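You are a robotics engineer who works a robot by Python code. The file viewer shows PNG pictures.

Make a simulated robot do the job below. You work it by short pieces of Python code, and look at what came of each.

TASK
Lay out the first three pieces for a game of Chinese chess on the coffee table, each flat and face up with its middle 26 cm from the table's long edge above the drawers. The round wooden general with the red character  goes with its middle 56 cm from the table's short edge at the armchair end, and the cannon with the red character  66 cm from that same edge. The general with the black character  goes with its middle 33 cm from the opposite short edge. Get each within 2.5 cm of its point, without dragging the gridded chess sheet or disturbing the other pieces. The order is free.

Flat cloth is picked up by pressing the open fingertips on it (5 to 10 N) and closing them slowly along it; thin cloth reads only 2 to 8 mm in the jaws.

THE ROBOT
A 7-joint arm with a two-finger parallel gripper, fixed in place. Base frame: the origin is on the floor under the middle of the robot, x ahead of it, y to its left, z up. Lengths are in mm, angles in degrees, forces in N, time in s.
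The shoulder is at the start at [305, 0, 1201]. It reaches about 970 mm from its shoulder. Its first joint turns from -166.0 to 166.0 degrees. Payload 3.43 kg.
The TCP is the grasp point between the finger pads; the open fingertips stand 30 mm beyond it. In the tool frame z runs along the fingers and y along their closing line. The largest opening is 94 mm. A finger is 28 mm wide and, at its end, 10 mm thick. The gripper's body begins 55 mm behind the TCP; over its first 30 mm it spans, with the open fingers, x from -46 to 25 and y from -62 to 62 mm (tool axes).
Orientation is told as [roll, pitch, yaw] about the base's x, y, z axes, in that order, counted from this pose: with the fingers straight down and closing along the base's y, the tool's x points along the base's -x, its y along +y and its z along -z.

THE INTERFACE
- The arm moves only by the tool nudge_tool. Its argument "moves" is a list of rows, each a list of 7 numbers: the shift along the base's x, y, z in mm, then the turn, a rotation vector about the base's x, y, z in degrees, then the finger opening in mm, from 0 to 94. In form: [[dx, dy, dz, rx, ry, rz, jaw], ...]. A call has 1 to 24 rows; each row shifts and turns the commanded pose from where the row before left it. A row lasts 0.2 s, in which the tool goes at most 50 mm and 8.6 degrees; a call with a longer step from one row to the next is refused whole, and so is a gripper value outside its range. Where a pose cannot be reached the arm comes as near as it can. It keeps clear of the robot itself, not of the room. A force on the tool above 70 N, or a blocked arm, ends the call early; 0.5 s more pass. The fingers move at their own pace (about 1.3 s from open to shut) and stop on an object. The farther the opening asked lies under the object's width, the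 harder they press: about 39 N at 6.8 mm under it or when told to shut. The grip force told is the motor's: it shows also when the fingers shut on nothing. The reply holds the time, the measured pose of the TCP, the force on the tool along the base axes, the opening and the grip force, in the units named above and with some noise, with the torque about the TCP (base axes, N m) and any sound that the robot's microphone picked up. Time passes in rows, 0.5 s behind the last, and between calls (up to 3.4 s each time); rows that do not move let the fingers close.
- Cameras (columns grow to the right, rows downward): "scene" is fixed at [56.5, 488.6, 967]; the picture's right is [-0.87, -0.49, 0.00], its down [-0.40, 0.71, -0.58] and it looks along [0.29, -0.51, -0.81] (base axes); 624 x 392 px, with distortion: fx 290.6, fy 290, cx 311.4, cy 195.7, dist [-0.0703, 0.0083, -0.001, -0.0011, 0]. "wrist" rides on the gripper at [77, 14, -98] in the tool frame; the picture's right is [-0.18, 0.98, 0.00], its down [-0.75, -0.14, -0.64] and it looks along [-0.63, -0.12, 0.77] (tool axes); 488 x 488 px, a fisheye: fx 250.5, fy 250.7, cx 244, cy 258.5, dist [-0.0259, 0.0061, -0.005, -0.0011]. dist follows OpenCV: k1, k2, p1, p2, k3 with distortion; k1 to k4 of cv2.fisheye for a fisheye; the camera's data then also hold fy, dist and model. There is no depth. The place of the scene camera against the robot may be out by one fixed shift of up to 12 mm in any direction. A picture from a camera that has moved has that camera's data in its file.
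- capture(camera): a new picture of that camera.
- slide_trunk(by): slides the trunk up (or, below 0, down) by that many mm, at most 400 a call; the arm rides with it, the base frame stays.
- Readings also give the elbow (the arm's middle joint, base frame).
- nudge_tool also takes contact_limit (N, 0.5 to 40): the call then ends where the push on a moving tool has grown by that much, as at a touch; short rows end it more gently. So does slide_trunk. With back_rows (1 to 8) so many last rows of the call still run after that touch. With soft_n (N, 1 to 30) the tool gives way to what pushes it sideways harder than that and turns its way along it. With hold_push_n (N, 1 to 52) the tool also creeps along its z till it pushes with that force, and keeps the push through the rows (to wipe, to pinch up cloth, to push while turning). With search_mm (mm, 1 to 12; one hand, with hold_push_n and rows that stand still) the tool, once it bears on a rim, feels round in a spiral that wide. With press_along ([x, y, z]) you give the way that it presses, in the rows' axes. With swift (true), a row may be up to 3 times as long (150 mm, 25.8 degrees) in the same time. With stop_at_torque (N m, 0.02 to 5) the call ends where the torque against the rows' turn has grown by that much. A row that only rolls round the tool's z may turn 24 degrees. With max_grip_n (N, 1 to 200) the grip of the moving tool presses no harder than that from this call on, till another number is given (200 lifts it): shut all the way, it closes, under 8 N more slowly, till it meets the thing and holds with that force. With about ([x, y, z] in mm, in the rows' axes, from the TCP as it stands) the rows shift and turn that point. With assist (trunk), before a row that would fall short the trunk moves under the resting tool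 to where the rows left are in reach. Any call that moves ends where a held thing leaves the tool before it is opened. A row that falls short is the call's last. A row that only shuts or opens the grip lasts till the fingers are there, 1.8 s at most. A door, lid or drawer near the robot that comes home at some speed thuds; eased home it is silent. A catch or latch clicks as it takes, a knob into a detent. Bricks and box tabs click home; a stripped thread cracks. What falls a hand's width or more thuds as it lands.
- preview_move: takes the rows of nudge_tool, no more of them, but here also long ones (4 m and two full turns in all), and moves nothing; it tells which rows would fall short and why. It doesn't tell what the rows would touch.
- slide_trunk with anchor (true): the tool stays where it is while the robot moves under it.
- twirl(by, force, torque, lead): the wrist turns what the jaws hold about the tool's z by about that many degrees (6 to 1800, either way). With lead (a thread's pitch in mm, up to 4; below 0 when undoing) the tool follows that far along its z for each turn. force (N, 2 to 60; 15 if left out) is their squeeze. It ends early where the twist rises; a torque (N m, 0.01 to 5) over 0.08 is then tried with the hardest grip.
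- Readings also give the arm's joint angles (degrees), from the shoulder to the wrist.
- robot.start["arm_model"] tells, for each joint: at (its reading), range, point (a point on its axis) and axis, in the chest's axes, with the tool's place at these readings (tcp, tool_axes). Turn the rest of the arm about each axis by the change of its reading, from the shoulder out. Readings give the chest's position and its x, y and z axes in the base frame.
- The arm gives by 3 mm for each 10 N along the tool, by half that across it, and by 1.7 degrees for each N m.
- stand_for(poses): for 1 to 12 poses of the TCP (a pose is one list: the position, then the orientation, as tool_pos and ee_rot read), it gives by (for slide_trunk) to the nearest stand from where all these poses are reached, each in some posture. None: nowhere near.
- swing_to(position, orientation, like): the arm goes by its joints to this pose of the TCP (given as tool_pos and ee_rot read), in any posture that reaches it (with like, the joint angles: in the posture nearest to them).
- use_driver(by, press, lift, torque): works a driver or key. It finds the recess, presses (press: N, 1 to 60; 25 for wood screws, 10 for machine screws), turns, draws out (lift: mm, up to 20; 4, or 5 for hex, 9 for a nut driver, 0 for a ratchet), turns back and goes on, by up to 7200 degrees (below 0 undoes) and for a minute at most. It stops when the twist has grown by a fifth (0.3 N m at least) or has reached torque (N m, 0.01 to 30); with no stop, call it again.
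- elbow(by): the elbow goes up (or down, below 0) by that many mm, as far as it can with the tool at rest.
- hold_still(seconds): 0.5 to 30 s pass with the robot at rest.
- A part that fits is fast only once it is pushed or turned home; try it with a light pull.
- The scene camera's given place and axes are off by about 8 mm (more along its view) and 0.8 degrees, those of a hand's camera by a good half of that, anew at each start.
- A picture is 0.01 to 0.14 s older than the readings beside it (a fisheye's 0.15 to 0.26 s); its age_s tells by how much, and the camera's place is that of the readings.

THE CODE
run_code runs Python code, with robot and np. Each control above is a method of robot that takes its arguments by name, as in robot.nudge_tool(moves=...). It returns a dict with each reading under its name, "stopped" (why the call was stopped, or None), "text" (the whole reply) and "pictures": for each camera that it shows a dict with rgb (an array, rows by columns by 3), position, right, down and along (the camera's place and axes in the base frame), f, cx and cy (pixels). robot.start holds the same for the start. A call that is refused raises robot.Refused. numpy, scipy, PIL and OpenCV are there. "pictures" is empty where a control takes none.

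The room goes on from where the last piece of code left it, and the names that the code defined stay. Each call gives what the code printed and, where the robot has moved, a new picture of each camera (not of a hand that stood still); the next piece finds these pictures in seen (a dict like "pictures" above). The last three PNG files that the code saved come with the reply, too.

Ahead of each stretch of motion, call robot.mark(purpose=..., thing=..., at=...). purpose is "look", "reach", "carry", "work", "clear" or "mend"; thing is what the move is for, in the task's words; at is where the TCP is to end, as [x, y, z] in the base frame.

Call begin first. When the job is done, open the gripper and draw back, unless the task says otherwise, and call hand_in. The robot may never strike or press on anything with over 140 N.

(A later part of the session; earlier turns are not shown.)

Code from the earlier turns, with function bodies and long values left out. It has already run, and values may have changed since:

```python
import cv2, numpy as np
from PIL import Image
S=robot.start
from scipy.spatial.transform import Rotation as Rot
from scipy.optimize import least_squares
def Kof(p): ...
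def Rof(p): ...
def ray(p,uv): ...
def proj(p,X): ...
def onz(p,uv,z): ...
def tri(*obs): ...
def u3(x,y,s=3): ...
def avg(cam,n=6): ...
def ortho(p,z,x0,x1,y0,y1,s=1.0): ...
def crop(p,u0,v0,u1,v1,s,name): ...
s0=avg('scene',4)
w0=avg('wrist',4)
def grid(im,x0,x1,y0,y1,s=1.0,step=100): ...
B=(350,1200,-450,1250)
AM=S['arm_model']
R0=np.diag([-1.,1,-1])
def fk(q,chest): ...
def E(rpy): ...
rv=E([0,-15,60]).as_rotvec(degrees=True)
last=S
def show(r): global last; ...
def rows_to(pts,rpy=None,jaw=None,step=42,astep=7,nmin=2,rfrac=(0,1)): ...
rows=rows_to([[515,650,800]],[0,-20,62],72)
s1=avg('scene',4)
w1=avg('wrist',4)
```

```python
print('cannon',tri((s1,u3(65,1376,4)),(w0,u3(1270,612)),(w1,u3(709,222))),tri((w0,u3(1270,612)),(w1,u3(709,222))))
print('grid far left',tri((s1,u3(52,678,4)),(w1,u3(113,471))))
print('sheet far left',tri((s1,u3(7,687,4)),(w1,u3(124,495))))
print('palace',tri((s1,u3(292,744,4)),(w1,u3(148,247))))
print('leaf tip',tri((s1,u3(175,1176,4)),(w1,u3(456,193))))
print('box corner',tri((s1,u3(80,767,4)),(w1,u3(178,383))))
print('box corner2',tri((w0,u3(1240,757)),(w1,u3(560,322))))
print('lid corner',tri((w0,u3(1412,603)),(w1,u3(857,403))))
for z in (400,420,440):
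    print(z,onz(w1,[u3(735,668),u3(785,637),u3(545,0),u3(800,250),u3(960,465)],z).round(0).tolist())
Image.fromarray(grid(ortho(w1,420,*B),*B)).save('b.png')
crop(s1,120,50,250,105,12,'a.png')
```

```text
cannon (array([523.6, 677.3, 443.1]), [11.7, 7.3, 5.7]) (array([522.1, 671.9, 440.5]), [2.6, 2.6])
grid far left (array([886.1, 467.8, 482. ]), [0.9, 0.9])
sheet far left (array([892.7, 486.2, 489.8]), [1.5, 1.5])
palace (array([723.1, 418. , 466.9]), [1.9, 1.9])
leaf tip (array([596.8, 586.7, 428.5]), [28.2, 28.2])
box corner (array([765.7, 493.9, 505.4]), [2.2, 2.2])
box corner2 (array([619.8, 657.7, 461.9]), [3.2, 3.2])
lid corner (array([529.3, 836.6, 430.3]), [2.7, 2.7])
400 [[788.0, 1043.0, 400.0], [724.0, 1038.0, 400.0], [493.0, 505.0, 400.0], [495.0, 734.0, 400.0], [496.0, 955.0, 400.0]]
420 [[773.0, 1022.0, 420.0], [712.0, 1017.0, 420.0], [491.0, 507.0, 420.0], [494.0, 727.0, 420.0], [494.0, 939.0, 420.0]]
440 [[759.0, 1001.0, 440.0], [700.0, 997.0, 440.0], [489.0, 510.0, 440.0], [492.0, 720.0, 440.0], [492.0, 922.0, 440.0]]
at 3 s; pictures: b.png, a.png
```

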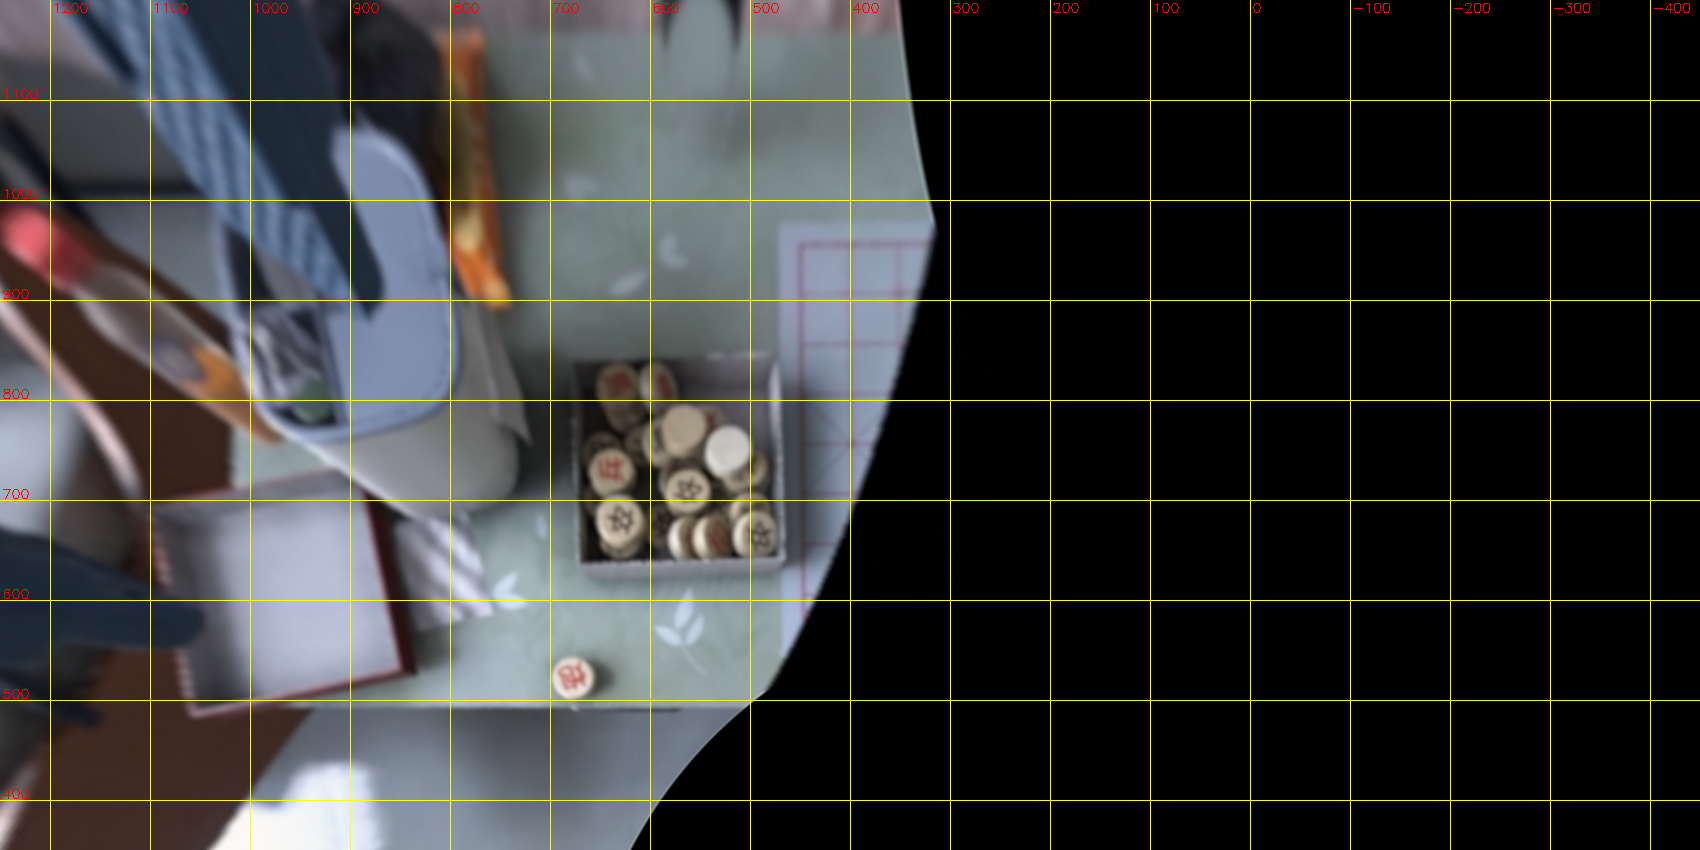

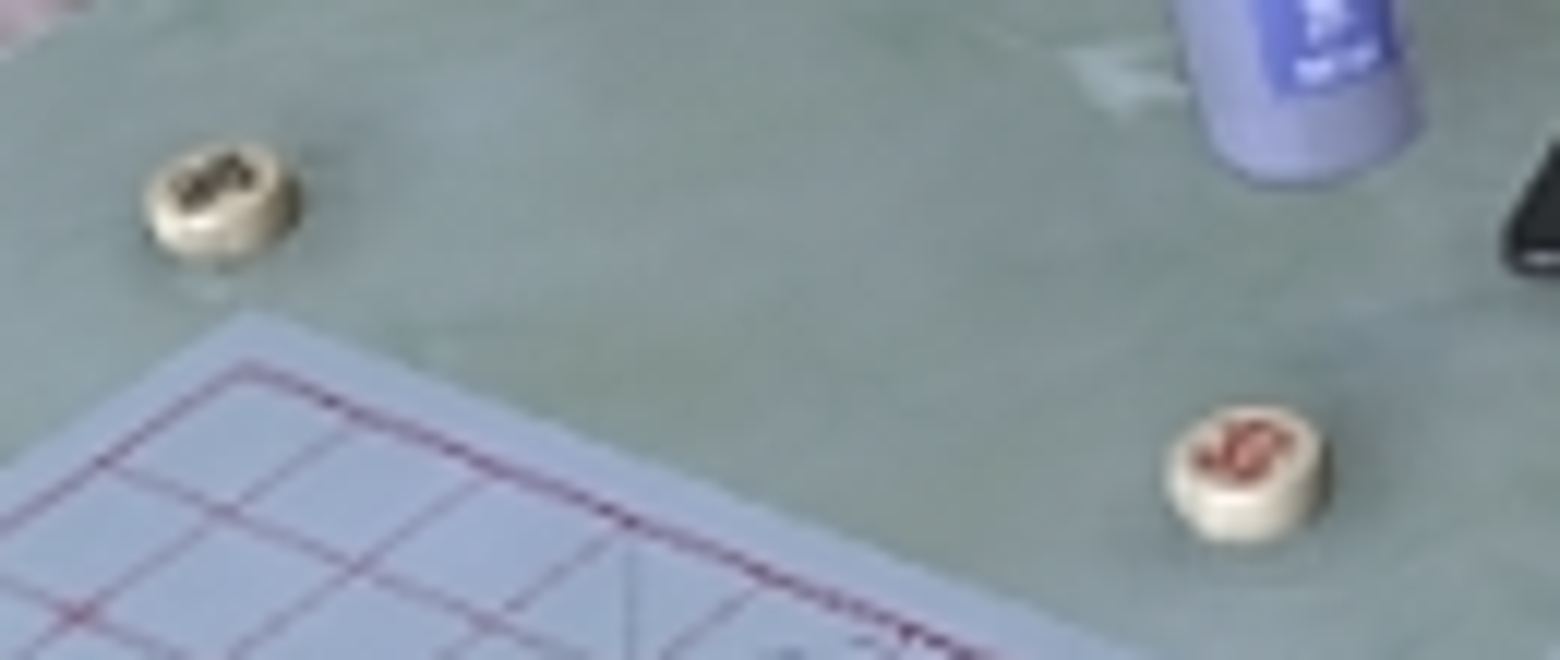

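```python
for P in ([518,665,448,0,-20,62],[1030,-40,448,0,-20,0],[1030,-40,448,0,-25,0]):
    print(P,robot.stand_for(poses=[P])['text'])
robot.mark(purpose='reach',thing='cannon with the red character',at=[514,649,518])
r1=last
show(robot.slide_trunk(by=-280)); r2=last
s2=avg('scene',4); w2=avg('wrist',4)
crop(s2,0,150,200,392,5,'a.png'); crop(w2,0,0,488,488,3,'b.png')
```

```text
[518, 665, 448, 0, -20, 62] by: -300.0
[1030, -40, 448, 0, -20, 0] by: -300.0
[1030, -40, 448, 0, -25, 0] by: -300.0
time_s: 6.9
tool_pos: [514.8, 649.9, 518.6]
ee_rot: [0.1, -20.1, 61.7]
contact_force: [-0.2, 0.3, 0.3]
torque: [0.03, 0.02, -0.01]
finger_gap: 72.0
grasp_force: 0.0
joint angles: [-66.9, 36.1, -10.5, 76.1, 1.2, -92.1, 15.0]
elbow: [404.4, 248.2, 618.6]
trunk travel left (down, up): [-36.0, 454.0]
chest position: [306.8, 1.2, 919.6]
chest axes: [[1.0, 0.0, -0.0012], [0.0, 1.0, -0.0012], [0.0012, 0.0012, 1.0]]
at 7 s; pictures: scene, wrist, a.png, b.png
```

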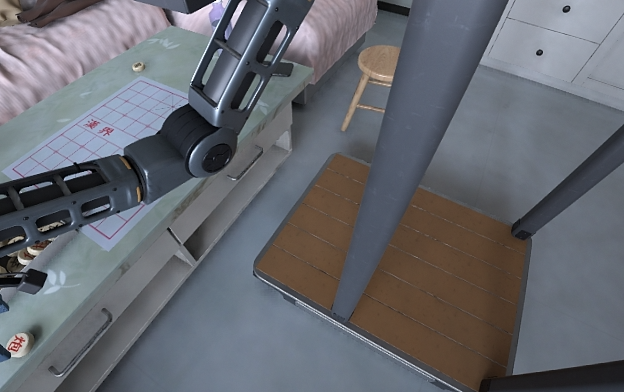

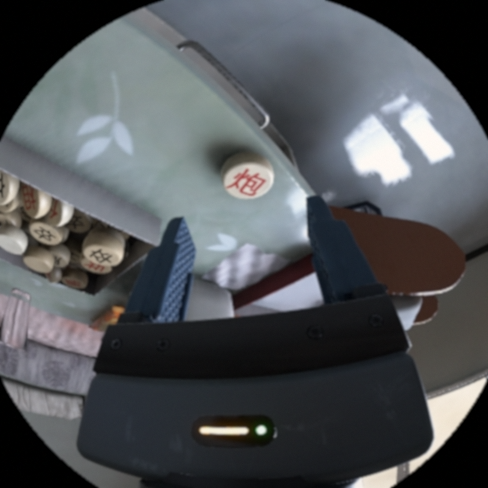

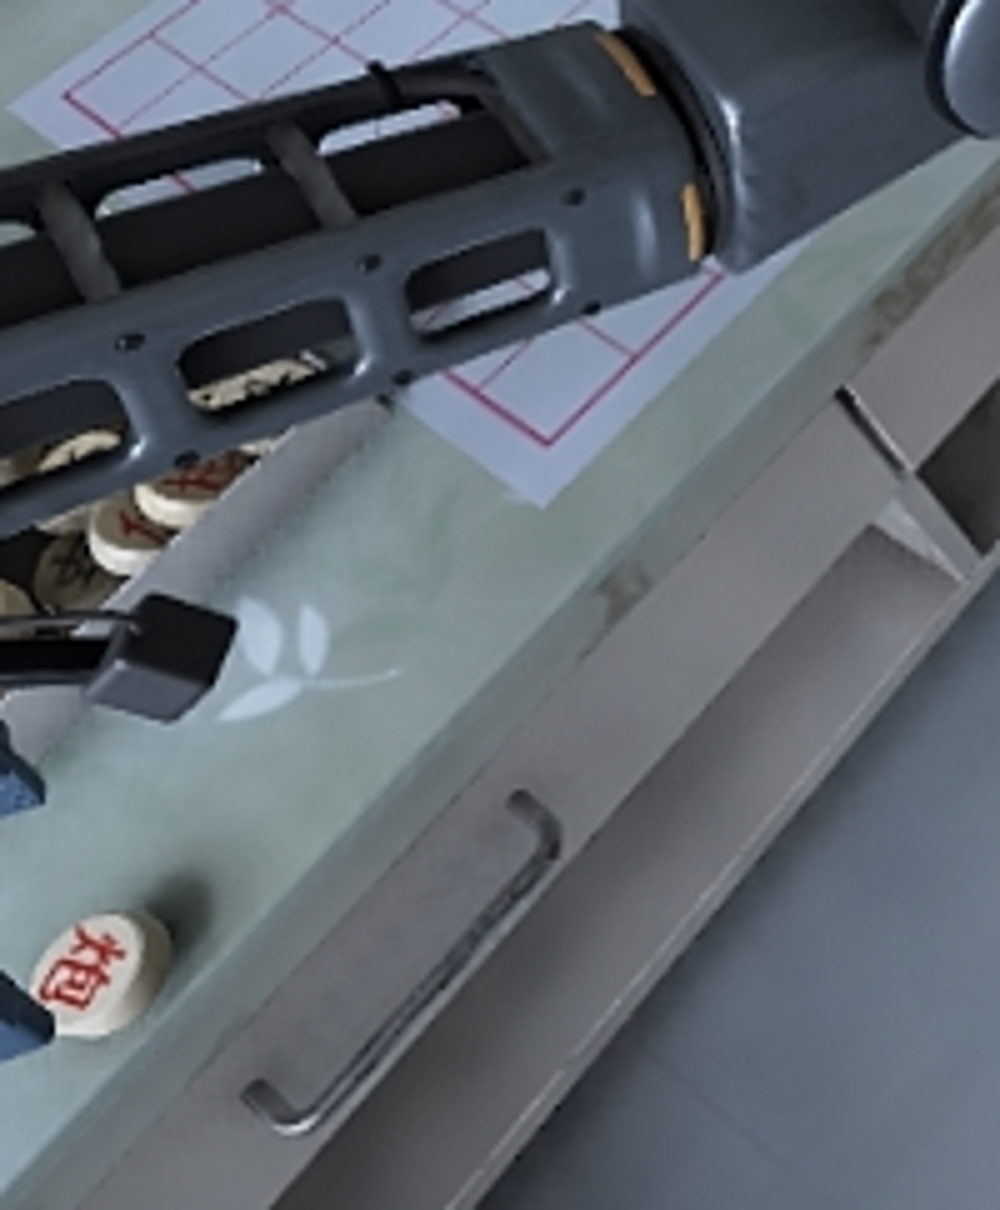

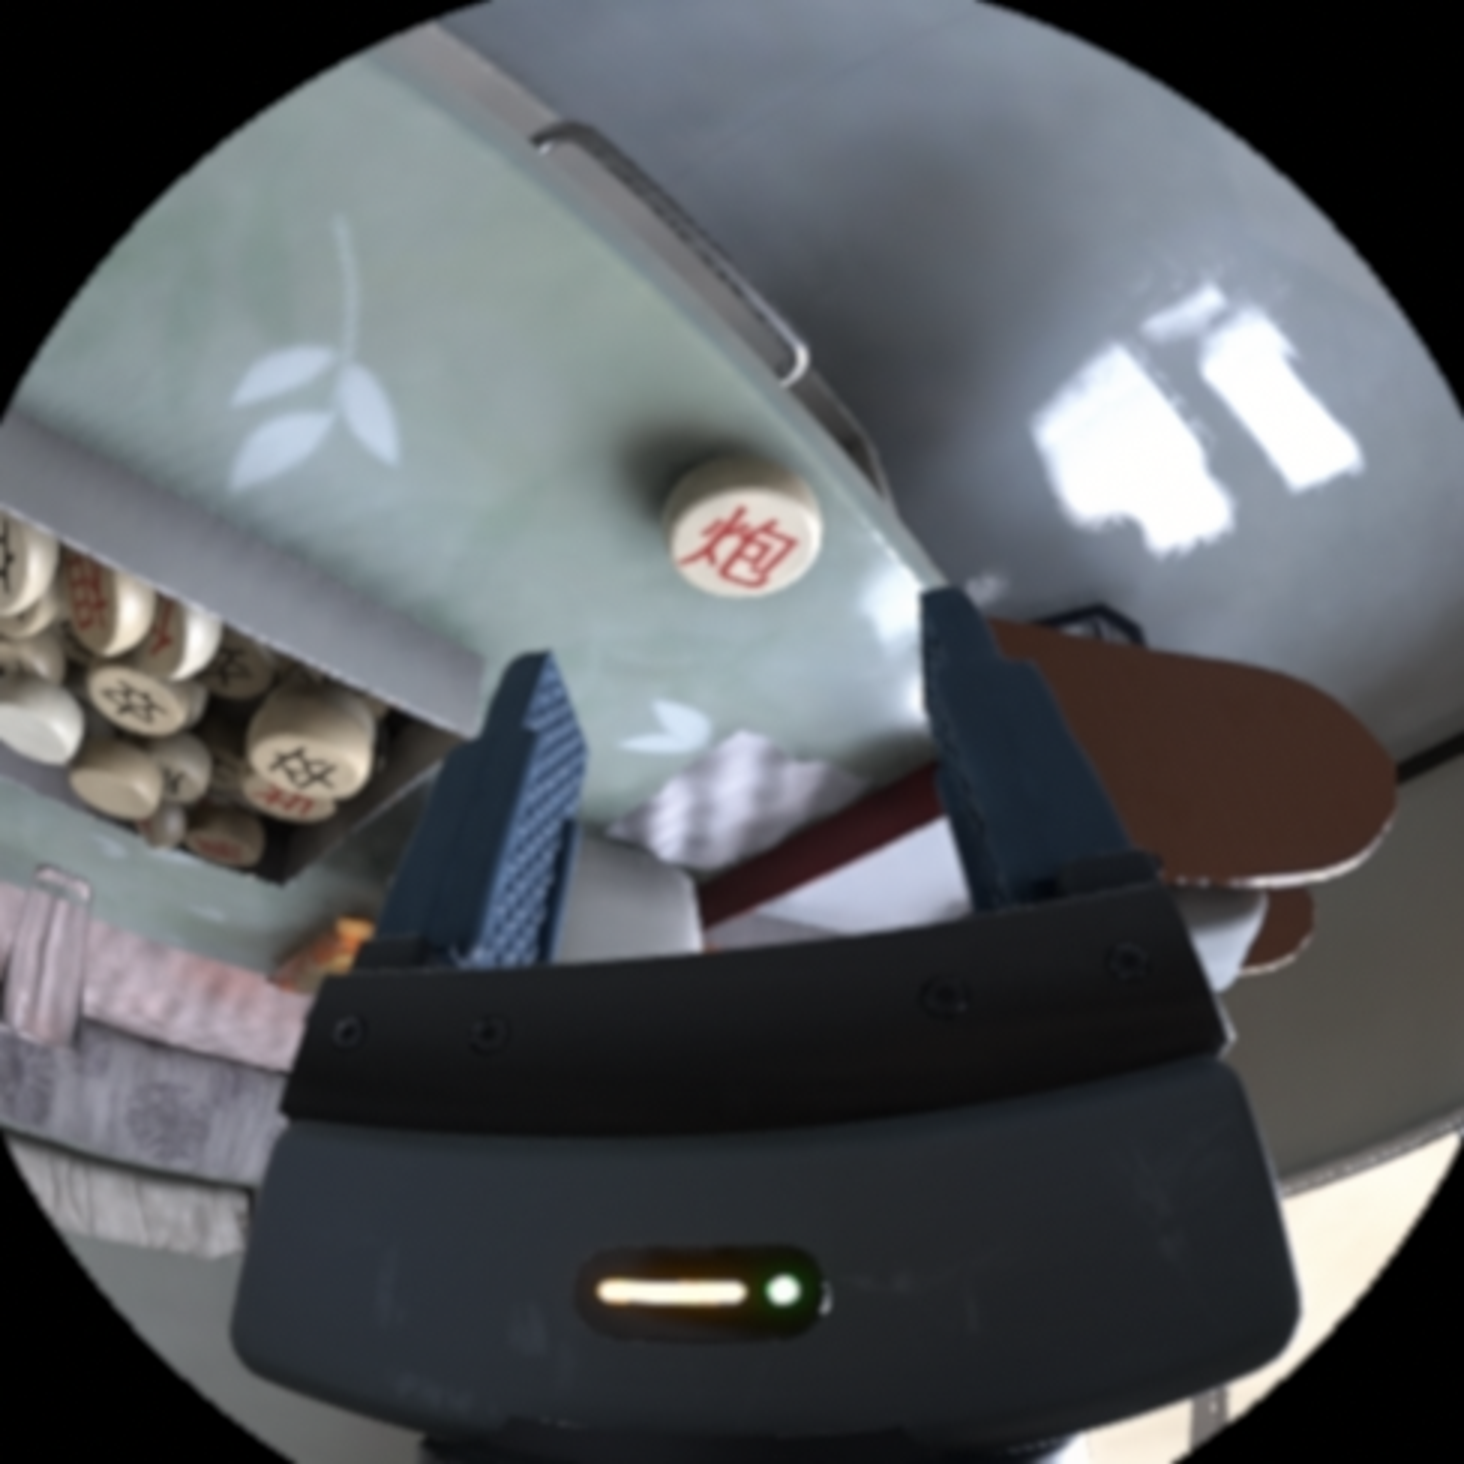

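```python
IM={'s':s1,'w0':w0,'w1':w1,'w2':w2}
def corr(p,c):
    q=dict(p); R=Rof(p); U,_,Vt=np.linalg.svd(R); R=U@Vt
    q['position']=p['position']+R@c[:3]; R2=R@Rot.from_rotvec(np.radians(c[3:6])).as_matrix()
    q['right'],q['down'],q['along']=R2.T; return q
S4=lambda x,y:u3(x,y,4)
# grid nodes (i along +x 0..8, j along -y 0..9)
GR=[('s',0,0,S4(439,956)),('s',0,9,S4(944,474)),('s',8,9,S4(563,321)),('s',8,0,S4(52,678)),('s',4,1,S4(292,744)),('s',4,8,S4(691,427)),
('s',1,2,S4(515,786)),('s',2,3,S4(523,697)),('s',4,3,S4(421,640)),('s',6,3,S4(328,586)),('s',7,2,S4(227,607)),('s',2,6,S4(696,551)),('s',4,6,S4(593,505)),('s',6,6,S4(499,462)),('s',1,7,S4(799,534)),('s',7,7,S4(506,404)),
('w0',0,0,u3(943,684)),('w0',0,9,u3(322,786)),('w0',1,2,u3(797,769)),('w0',2,3,u3(736,835)),('w0',0,1,u3(865,695)),('w0',0,2,u3(785,707)),('w0',0,3,u3(706,720)),('w0',0,4,u3(630,732)),('w0',4,6,u3(584,941)),
('w1',8,0,u3(113,471)),('w1',4,1,u3(148,247)),('w1',7,2,u3(43,374))]
PL={'leafM':[('s',S4(191,1078)),('w1',u3(456,193)),('w2',u3(230,492))],
'leafR':[('s',S4(244,1080)),('w1',u3(471,152)),('w2',u3(230,406))],
'leafL':[('s',S4(175,1176)),('w1',u3(548,187)),('w2',u3(398,468)),('w0',u3(1154,679))],
'stem':[('s',S4(320,1137)),('w1',u3(543,78)),('w2',u3(338,214))],
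'leaf2':[('w1',u3(638,378)),('w2',u3(619,744)),('w0',u3(1291,722))],
'leaf2b':[('w1',u3(660,337)),('w2',u3(649,700))],
'sheetFL':[('s',S4(7,687)),('w1',u3(124,495))],
'sheetNR':[('s',S4(985,466)),('w0',u3(290,767))],
'cornerNR':[('s',S4(1255,274)),('w0',u3(58,775))]}
FR={'cannon':[('s',S4(66,1378)),('w0',u3(1270,612)),('w1',u3(709,222)),('w2',u3(742,547))],
'boxc':[('w0',u3(1240,757)),('w1',u3(560,322))],
'boxfr':[('s',S4(80,767)),('w1',u3(178,383))],
'tissue':[('w1',u3(712,364)),('w2',u3(742,729))]}
def BA(verbose=True):
    pk=list(PL);fkk=list(FR)
    x0=np.r_[np.zeros(12),420,560,450,0,50,48]
    x0=np.r_[x0,np.concatenate([onz(IM[PL[k][0][0]],PL[k][0][1],420)[0,:2] for k in pk]),np.concatenate([tri(*[(IM[a],b) for a,b in FR[k]])[0] for k in fkk])]
    ws=[k for k in IM if k!='s']; n0=len(x0); x0=np.r_[x0,np.zeros(6*len(ws))]
    def cams(x):
        C={'s':corr(IM['s'],x[:6])}
        for i,k in enumerate(ws): C[k]=corr(IM[k],x[6:12]+x[n0+6*i:n0+6*i+6])
        return C
    def res(x,lab=None):
        C=cams(x); z,gx,gy,th,a,b=x[12:18]; c,s=np.cos(np.radians(th)),np.sin(np.radians(th)); r=[]
        for k,i,j,uv in GR:
            r.append(proj(C[k],[gx+c*a*i+s*b*j,gy+s*a*i-c*b*j,z])[0]-uv)
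            if lab is not None: lab.append((k,i,j,r[-1].round(1)))
        o=18
        for n in pk:
            for k,uv in PL[n]:
                r.append(proj(C[k],[x[o],x[o+1],z])[0]-uv)
                if lab is not None: lab.append((k,n,r[-1].round(1)))
            o+=2
        for n in fkk:
            for k,uv in FR[n]:
                r.append(proj(C[k],x[o:o+3])[0]-uv)
                if lab is not None: lab.append((k,n,r[-1].round(1)))
            o+=3
        return np.r_[np.concatenate(r)/.5,x[:12]/np.array([7,7,10,.6,.6,.6,3,3,4,.35,.35,.35]),x[n0:]/np.tile([.7,.7,.7,.1,.1,.1],len(ws))]
    f=least_squares(res,x0,loss='soft_l1',f_scale=2); x=f.x; sd=np.sqrt(np.diag(np.linalg.inv(f.jac.T@f.jac)))
    lab=[];res(x,lab)
    if verbose:
        print('cost',f.cost,len(f.fun)-len(x));print('scene',x[:6].round(2),'wrist',x[6:12].round(2),sd[6:12].round(2));print('z,grid',x[12:18].round(2),sd[12:18].round(2))
        o=18
        for n in pk: print(n,x[o:o+2].round(1),sd[o:o+2].round(1));o+=2
        for n in fkk: print(n,x[o:o+3].round(1),sd[o:o+3].round(1));o+=3
        print([l for l in lab if np.abs(l[-1]).max()>.9])
    return x,cams(x)
X,C=BA(); zt=X[12]
print('left edge',onz(C['w1'],[u3(735,668),u3(785,637)],zt).round(0),'front',onz(C['w1'],[u3(545,0),u3(800,250),u3(960,465)],zt).round(0))
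def toolpts(r,P): return np.array(r['tool_pos'])+np.array(P,float)@(E(r['ee_rot']).as_matrix()@R0).T
tp=toolpts(r2,[[x,y,30] for y in(-36,36) for x in (-7,0,7)])
print((proj(w2,tp)*3+1).round(0),(proj(C['w2'],tp)*3+1).round(0))
print(((proj(C['s'],tp)-[0,150])*5+2).round(0))
crop(w2,150,130,350,260,8,'a.png')
```

```text
cost 30.493069773980018 88
scene [ 1.64 -6.99 17.96 -0.35  0.39  0.06] wrist [-1.09 -2.07 -3.34 -0.32 -0.   -0.21] [1.76 2.74 2.49 0.17 0.23 0.2 ]
z,grid [4.2818e+02 5.5690e+02 4.4692e+02 2.5000e-01 4.9320e+01 4.7920e+01] [3.78 2.23 2.35 0.28 0.31 0.27]
leafM [612.3 558.5] [2.4 2.4]
leafR [586.1 545.6] [2.2 2.3]
leafL [574.  594.2] [2.2 2.3]
stem [526.5 541.5] [2.  2.1]
leaf2 [627.2 728.8] [2.5 2.9]
leaf2b [598.  715.2] [2.4 2.7]
sheetFL [972.7 469.3] [4.4 4. ]
sheetNR [538.3  -3.3] [3.6 4.1]
cornerNR [ 491.4 -308.4] [4.9 6.1]
cannon [522.6 669.6 441.4] [2.  2.3 3.9]
boxc [619.4 655.9 463.6] [2.8 2.8 4.6]
boxfr [810.2 479.4 461.2] [4.9 3.3 5. ]
tissue [586.1 752.9 427.9] [2.4 3.  4. ]
[('w1', 8, 0, array([-0.2, -1. ])), ('w1', 7, 2, array([0.4, 1.4]))]
left edge [[ 771. 1013.  428.]
 [ 710. 1008.  428.]] front [[493. 505. 428.]
 [495. 721. 428.]
 [495. 929. 428.]]
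[[579. 721.]
 [568. 695.]
 [558. 667.]
 [920. 668.]
 [918. 639.]
 [916. 608.]] [[582. 728.]
 [572. 702.]
 [562. 675.]
 [917. 678.]
 [915. 649.]
 [913. 619.]]
[[ -36.  829.]
 [  -9.  820.]
 [  18.  812.]
 [ -34. 1041.]
 [  -4. 1030.]
 [  25. 1020.]]
at 7 s; pictures: a.png
```

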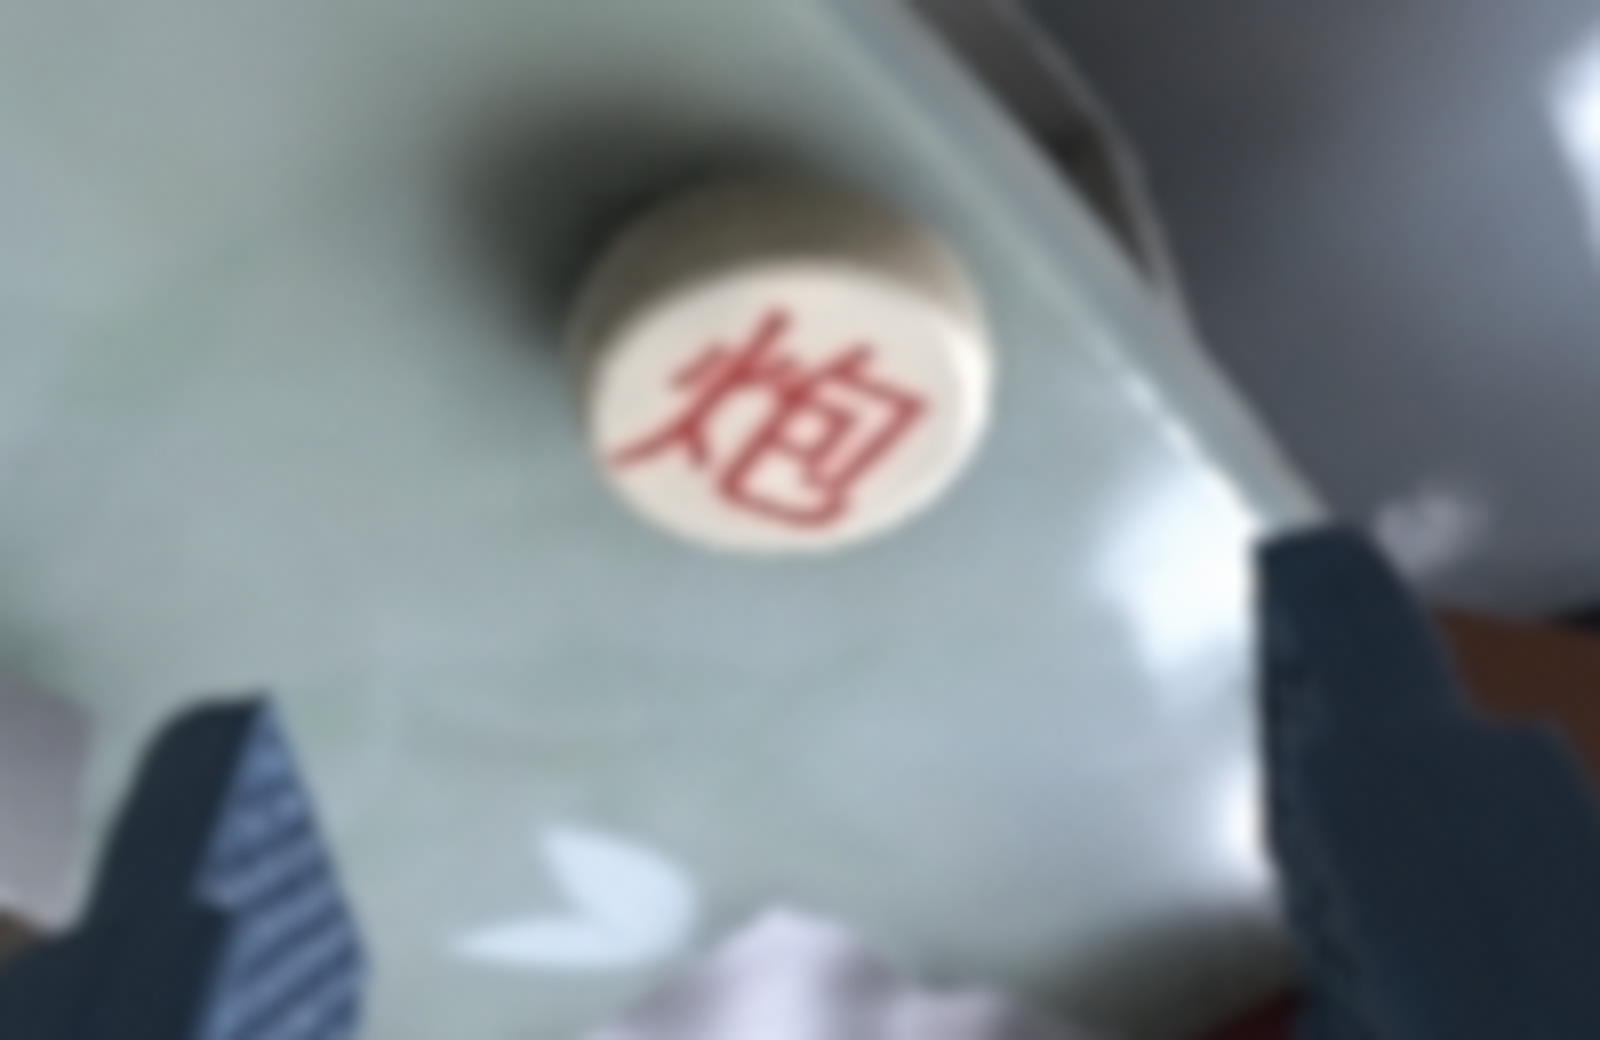

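```python
import inspect
KN=[('w2',toolpts(r2,[14,-36,30]),(150+268/8-.44,130+692/8-.44)),('w2',toolpts(r2,[-14,-36,30]),(150+372/8-.44,130+968/8-.44)),('w2',toolpts(r2,[14,36,30]),(150+1255/8-.44,130+540/8-.44)),
    ('w0',toolpts(S,[14,-47,30]),u3(498,659)),('w0',toolpts(S,[-14,-47,30]),u3(543,763)),('w0',toolpts(S,[14,47,30]),u3(974,584)),('w0',toolpts(S,[-14,47,30]),u3(975,700))]
for k,P,uv in KN: print(k,(proj(IM[k],P)[0]-uv).round(1),(proj(C[k],P)[0]-uv).round(1))
# fingertips in the scene camera
for r,g in ((S,47),(r2,36)):
    tp=toolpts(r,[[14,-g,30],[14,-g-10,30],[14,g,30],[14,g+10,30],[-14,-g,30],[-14,g+10,30]]); print(proj(C['s'],tp).round(1).tolist())
crop(s0,90,110,210,220,10,'a.png')
o=np.hstack([ortho(C[k],441,482,562,630,710,6) for k in ('s','w0','w1','w2')])
for i in range(4): cv2.circle(o,(240+480*i,240),120,(0,255,0),1); cv2.circle(o,(240+480*i,240),2,(0,255,0),1)
Image.fromarray(o).save('b.png')
for ln in (0,5,10):
    print(ln,robot.preview_move(moves=rows_to([[521,667,456]],[0,-ln,62],64))['text'])
```

```text
w2 [-0.9 -3.9] [ 0.6 -0.9]
w2 [-0.3 -1.9] [0.8 0.1]
w2 [-2.2 -5.4] [-3.  -1.4]
w0 [-3.6 -4.4] [ 0.  -1.9]
w0 [-3.6 -3.3] [-0.5 -1.7]
w0 [-3.8 -6.1] [-3.3 -2.1]
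w0 [-3.3 -4.1] [-3.1 -1.4]
[[181.7, 145.4], [186.6, 141.0], [129.8, 191.7], [123.6, 197.3], [167.8, 138.8], [109.6, 188.5]]
[[8.6, 310.5], [8.4, 305.2], [10.2, 351.6], [10.5, 357.8], [-13.0, 317.0], [-13.1, 366.3]]
0 would fall short: row 4 (row 4: the arm would meet the robot's body; short by 11.0 mm and 3.0 degrees; no clear posture reaches the last pose from here; it does with the tool turned by [14.0, 4.0, 0.0] degrees about the base axes; with assist the robot looks for a place from which the rows are in reach)
5 every row is in reach
10 every row is in reach
at 7 s; pictures: scene, wrist, a.png, b.png
```

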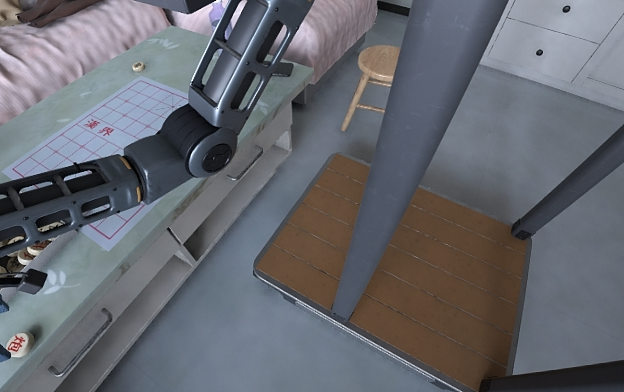

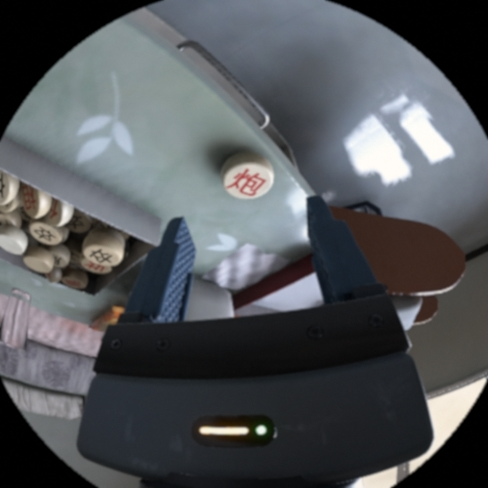

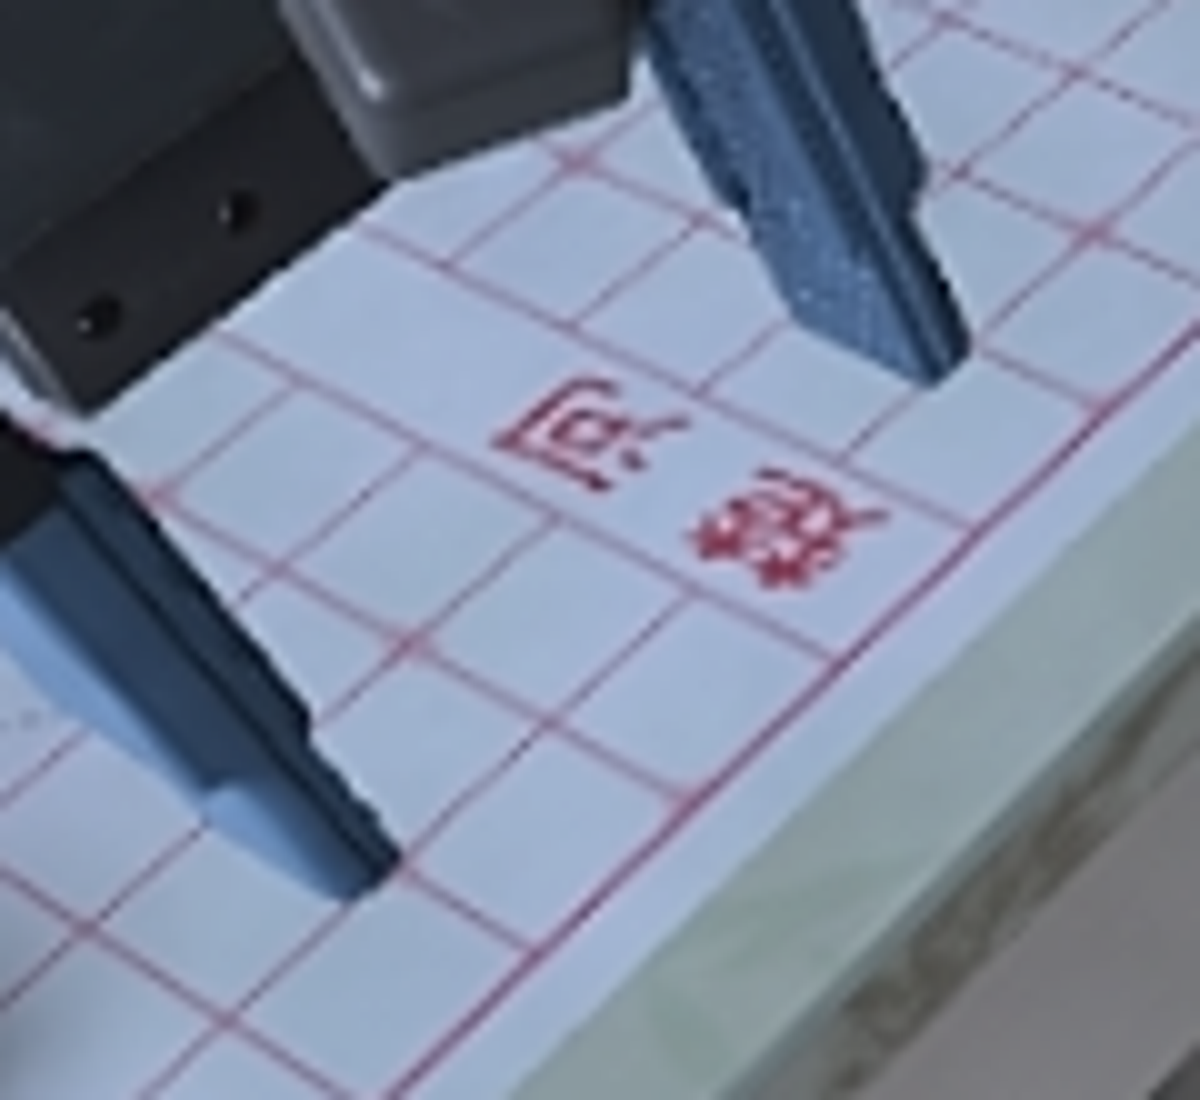

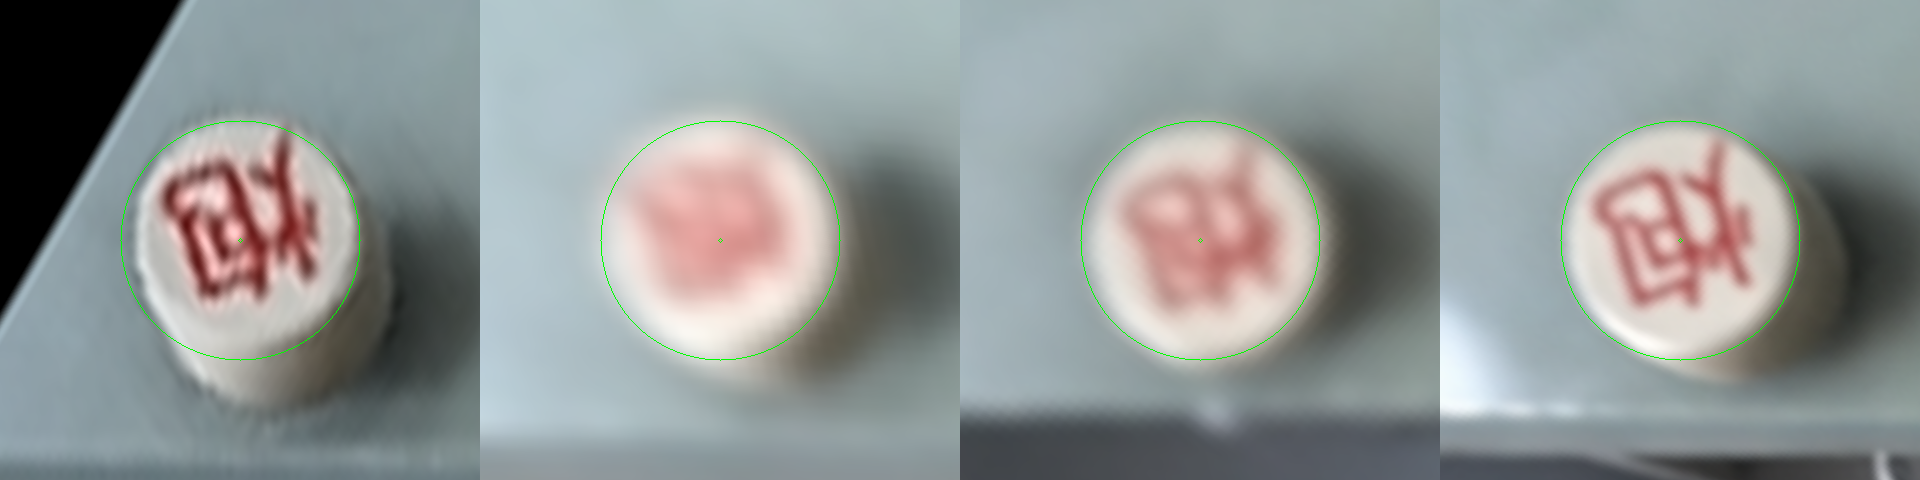

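```python
KN+=[('s',toolpts(S,[14,-47,30]),(182.5,148.3)),('s',toolpts(S,[-14,-47,30]),(169.2,141.5)),('s',toolpts(S,[14,47,30]),(129.7,195.7)),('s',toolpts(r2,[14,-36,30]),(8.4,310.2)),('s',toolpts(r2,[14,36,30]),(10.4,353))]
def BA(verbose=True,zprior=None):
    pk=list(PL);fkk=list(FR)
    x0=np.r_[np.zeros(12),425,557,447,0,49.3,48]
    x0=np.r_[x0,np.concatenate([onz(IM[PL[k][0][0]],PL[k][0][1],425)[0,:2] for k in pk]),np.concatenate([tri(*[(IM[a],b) for a,b in FR[k]])[0] for k in fkk])]
    ws=[k for k in IM if k!='s']; n0=len(x0); x0=np.r_[x0,np.zeros(6*len(ws))]
    def cams(x):
        C={'s':corr(IM['s'],x[:6])}
        for i,k in enumerate(ws): C[k]=corr(IM[k],x[6:12]+x[n0+6*i:n0+6*i+6])
        return C
    def res(x,lab=None):
        C=cams(x); z,gx,gy,th,a,b=x[12:18]; c,s=np.cos(np.radians(th)),np.sin(np.radians(th)); r=[]
        def add(k,P,uv,n,w=1):
            e=proj(C[k],P)[0]-uv; r.append(e*w)
            if lab is not None: lab.append((k,n,e.round(1).tolist()))
        for k,i,j,uv in GR: add(k,[gx+c*a*i+s*b*j,gy+s*a*i-c*b*j,z],uv,(i,j))
        for k,P,uv in KN: add(k,P,uv,'tip',.35)
        o=18
        for n in pk:
            for k,uv in PL[n]: add(k,[x[o],x[o+1],z],uv,n)
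            o+=2
        for n in fkk:
            for k,uv in FR[n]: add(k,x[o:o+3],uv,n)
            o+=3
        return np.r_[np.concatenate(r)/.5,x[:12]/np.array([7,7,10,.6,.6,.6,3,3,4,.35,.35,.35]),x[n0:]/np.tile([.7,.7,.7,.1,.1,.1],len(ws)),0 if zprior is None else (z-zprior[0])/zprior[1]]
    f=least_squares(res,x0,loss='soft_l1',f_scale=2,max_nfev=30); x=f.x; sd=np.sqrt(np.diag(np.linalg.inv(f.jac.T@f.jac)))
    lab=[];res(x,lab)
    if verbose:
        print('cost',f.cost,len(f.fun)-len(x));print('scene',x[:6].round(2),'wrist',x[6:12].round(2),sd[6:12].round(2));print('z,grid',x[12:18].round(2).tolist(),sd[12:18].round(2))
        o=18
        for n in pk: print(n,x[o:o+2].round(1),sd[o:o+2].round(1));o+=2
        for n in fkk: print(n,x[o:o+3].round(1),sd[o:o+3].round(1));o+=3
        print([l for l in lab if np.abs(l[-1]).max()>.9])
    return x,cams(x)
X,C=BA(); zt=X[12]
print('left edge',onz(C['w1'],[u3(735,668),u3(785,637)],zt).round(0),'front',onz(C['w1'],[u3(545,0),u3(800,250),u3(960,465)],zt).round(0))
```

```text
cost 38.353983115929026 113
scene [  2.15 -12.09  17.16  -0.56   0.37  -0.26] wrist [-2.2  -3.58 -2.15 -0.51  0.12 -0.29] [0.74 0.74 1.06 0.16 0.16 0.14]
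z,grid [426.5, 558.27, 446.68, 0.49, 49.36, 48.08] [1.55 1.44 0.77 0.18 0.27 0.21]
leafM [613.8 559.1] [1.6 1. ]
leafR [587.6 546.2] [1.4 0.9]
leafL [575.4 594.7] [1.3 1. ]
stem [527.9 541.9] [1.1 0.8]
leaf2 [628.6 729.9] [1.7 1.8]
leaf2b [599.4 716.2] [1.5 1.6]
sheetFL [974.5 470.9] [3.5 2. ]
sheetNR [541.  -5.] [2.4 2.3]
cornerNR [ 494.9 -310.9] [3.2 4.6]
cannon [524.  670.5 439.2] [1.2 1.4 1.9]
boxc [620.8 656.8 461.8] [2.2 1.8 3.1]
boxfr [811.7 480.4 459.8] [4.4 1.5 3.7]
tissue [587.1 753.7 426.6] [1.6 2.1 2.1]
[('w1', (8, 0), [-0.1, -1.1]), ('w1', (7, 2), [0.3, 1.4]), ('w2', 'tip', [1.1, 0.0]), ('w2', 'tip', [1.3, 1.2]), ('w2', 'tip', [-1.1, -0.3]), ('w0', 'tip', [-1.1, 0.1]), ('s', 'tip', [-0.7, -1.1]), ('s', 'tip', [-1.2, -1.0]), ('s', 'tip', [0.2, -2.1]), ('s', 'tip', [-0.0, -1.4])]
left edge [[ 773. 1016.  426.]
 [ 711. 1010.  426.]] front [[495. 506. 426.]
 [496. 721. 426.]
 [496. 930. 426.]]
at 7 s; pictures: none, as the robot has not moved
```

```python
rows=rows_to([[521,665,488],[522.5,668.5,460]],[0,-8,62],62,step=18,rfrac=(0,.75))
print(len(rows),robot.preview_move(moves=rows)['text'])
robot.mark(purpose='reach',thing='cannon with the red character',at=[522.5,668.5,460])
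show(robot.nudge_tool(moves=rows)); r3=last
w3=avg('wrist',3); s3=avg('scene',2)
crop(w3,130,130,370,330,6,'a.png'); crop(s3,0,290,100,392,8,'b.png')
```

```text
5 every row is in reach
time_s: 8.1
tool_pos: [521.5, 668.5, 460.7]
ee_rot: [-0.1, -7.9, 62.1]
contact_force: [-2.4, -1.6, 5.6]
torque: [-0.17, -0.09, -0.07]
finger_gap: 61.9
grasp_force: 0.1
joint angles: [-68.4, 45.8, -9.5, 50.8, 4.7, -88.4, 13.6]
elbow: [416.6, 297.7, 665.2]
joints allow a turn about the tool's z of: [170.0, -190.0]
trunk travel left (down, up): [-36.0, 454.0]
chest position: [306.8, 1.1, 919.8]
chest axes: [[1.0, -0.0001, -0.0012], [0.0001, 1.0, -0.0011], [0.0012, 0.0011, 1.0]]
at 8 s; pictures: scene, wrist, a.png, b.png
```

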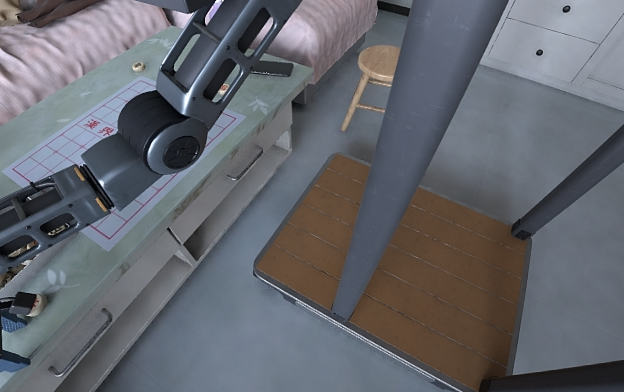

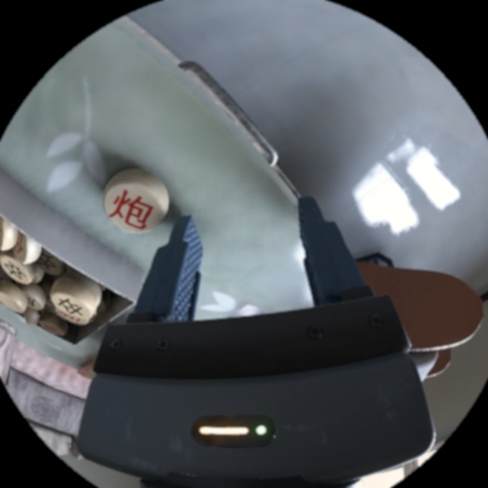

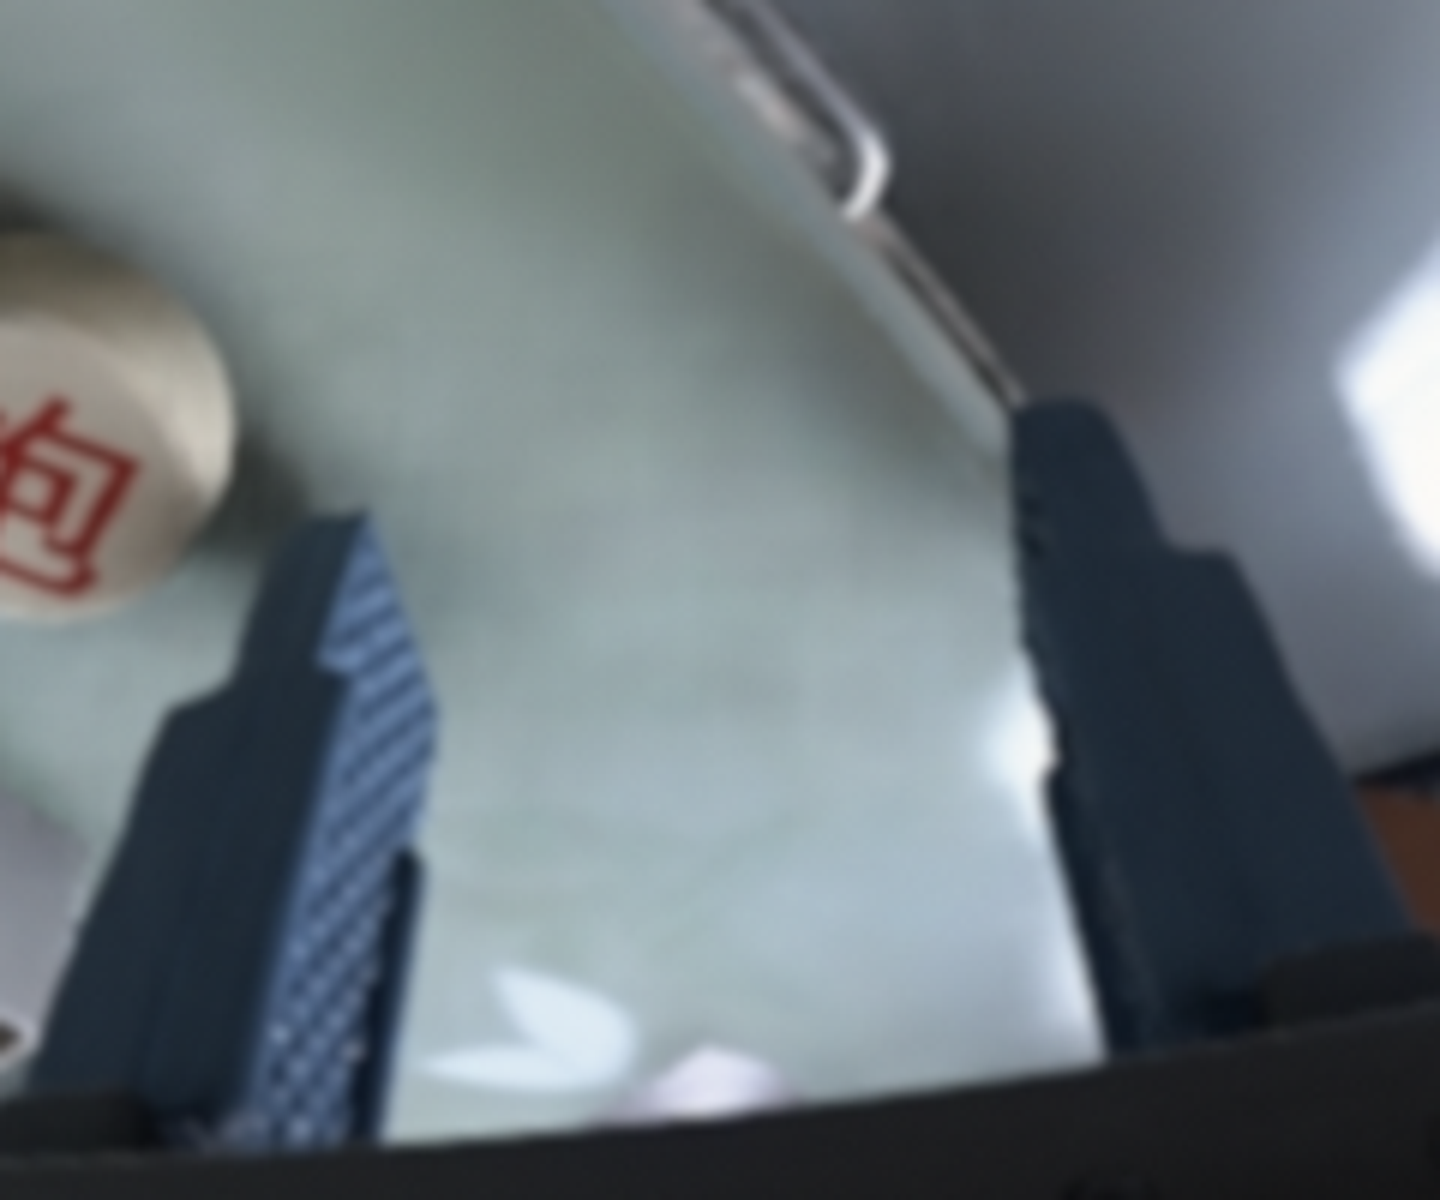

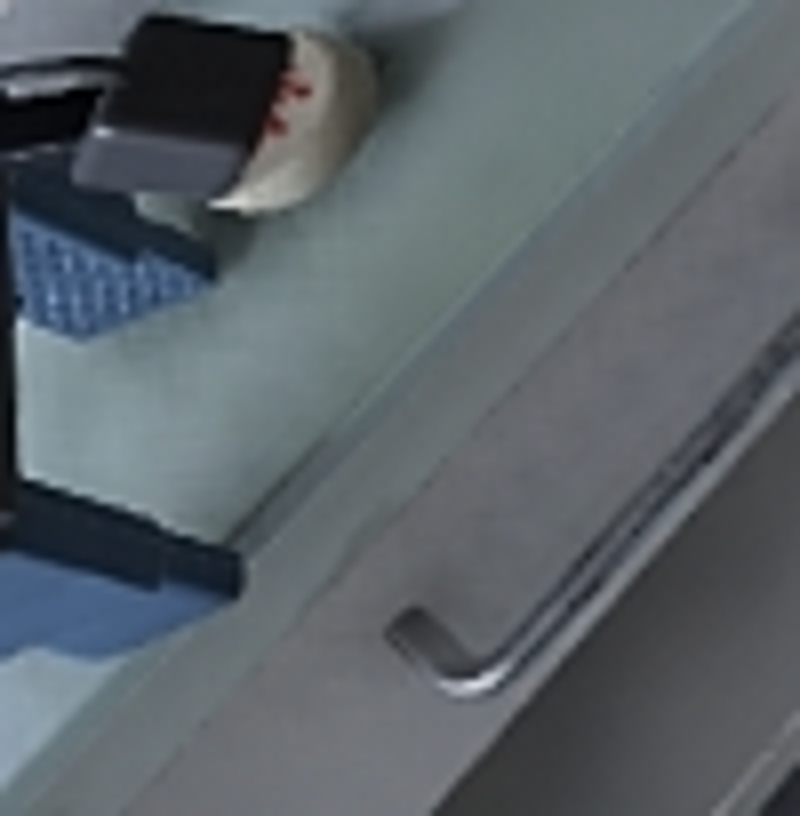

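```python
print(r3['stopped'])
IM['w3']=w3
PL['leaf2'].append(('w3',(130+422/6-.42,130+1066/6-.42))); PL['leaf2b'].append(('w3',(130+494/6-.42,130+968/6-.42)))
X,C=BA(zprior=(429.3,1)); zt=X[12]
w3b=avg('wrist',2)
print(np.abs(w3b['rgb'].astype(int)-w3['rgb'])[160:240,95:180].mean())
Bq=(470,670,540,740)
o=np.hstack([grid(ortho(corr(p,c),443,*Bq,4),*Bq,4,20) for p,c in((w3b,X[6:12]),(s3,X[:6]))])
Image.fromarray(o).save('a.png'); crop(w3b,0,0,488,488,3,'b.png')
```

```text
None
cost 44.19483281273779 117
scene [  1.66 -11.7   16.79  -0.52   0.45  -0.2 ] wrist [-2.01 -2.69 -3.3  -0.46  0.06 -0.27] [0.68 0.73 0.96 0.15 0.16 0.14]
z,grid [427.97, 557.08, 446.17, 0.41, 49.24, 47.97] [1.01 1.18 0.75 0.18 0.24 0.18]
leafM [612.5 558.3] [1.2 0.9]
leafR [586.4 545.3] [1.1 0.8]
leafL [574.2 593.8] [1.1 0.8]
stem [526.9 541.2] [0.9 0.7]
leaf2 [626.9 727.9] [1.4 1.4]
leaf2b [597.9 714.7] [1.2 1.3]
sheetFL [972.2 469.7] [3.  1.9]
sheetNR [539.5  -4.6] [2.2 2.2]
cornerNR [ 493.1 -310.3] [3.1 4.2]
cannon [523.1 669.4 440.5] [1.1 1.3 1.7]
boxc [619.7 655.8 462.9] [2.  1.6 2.9]
boxfr [813.  479.2 458.3] [4.3 1.5 3.6]
tissue [586.3 752.6 427.6] [1.6 2.  1.9]
[('w1', (8, 0), [-0.1, -1.1]), ('w1', (7, 2), [0.4, 1.2]), ('w2', 'tip', [1.4, -0.1]), ('w2', 'tip', [1.5, 0.9]), ('w2', 'tip', [-1.9, -0.3]), ('w0', 'tip', [1.3, -1.0]), ('w0', 'tip', [-1.3, -0.9]), ('w0', 'tip', [-1.4, -0.3]), ('s', 'tip', [-0.7, -1.0]), ('s', 'tip', [-1.3, -0.9]), ('s', 'tip', [0.2, -2.0]), ('s', 'tip', [-0.2, -1.0])]
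5.8465686274509805
at 8 s; pictures: a.png, b.png
```

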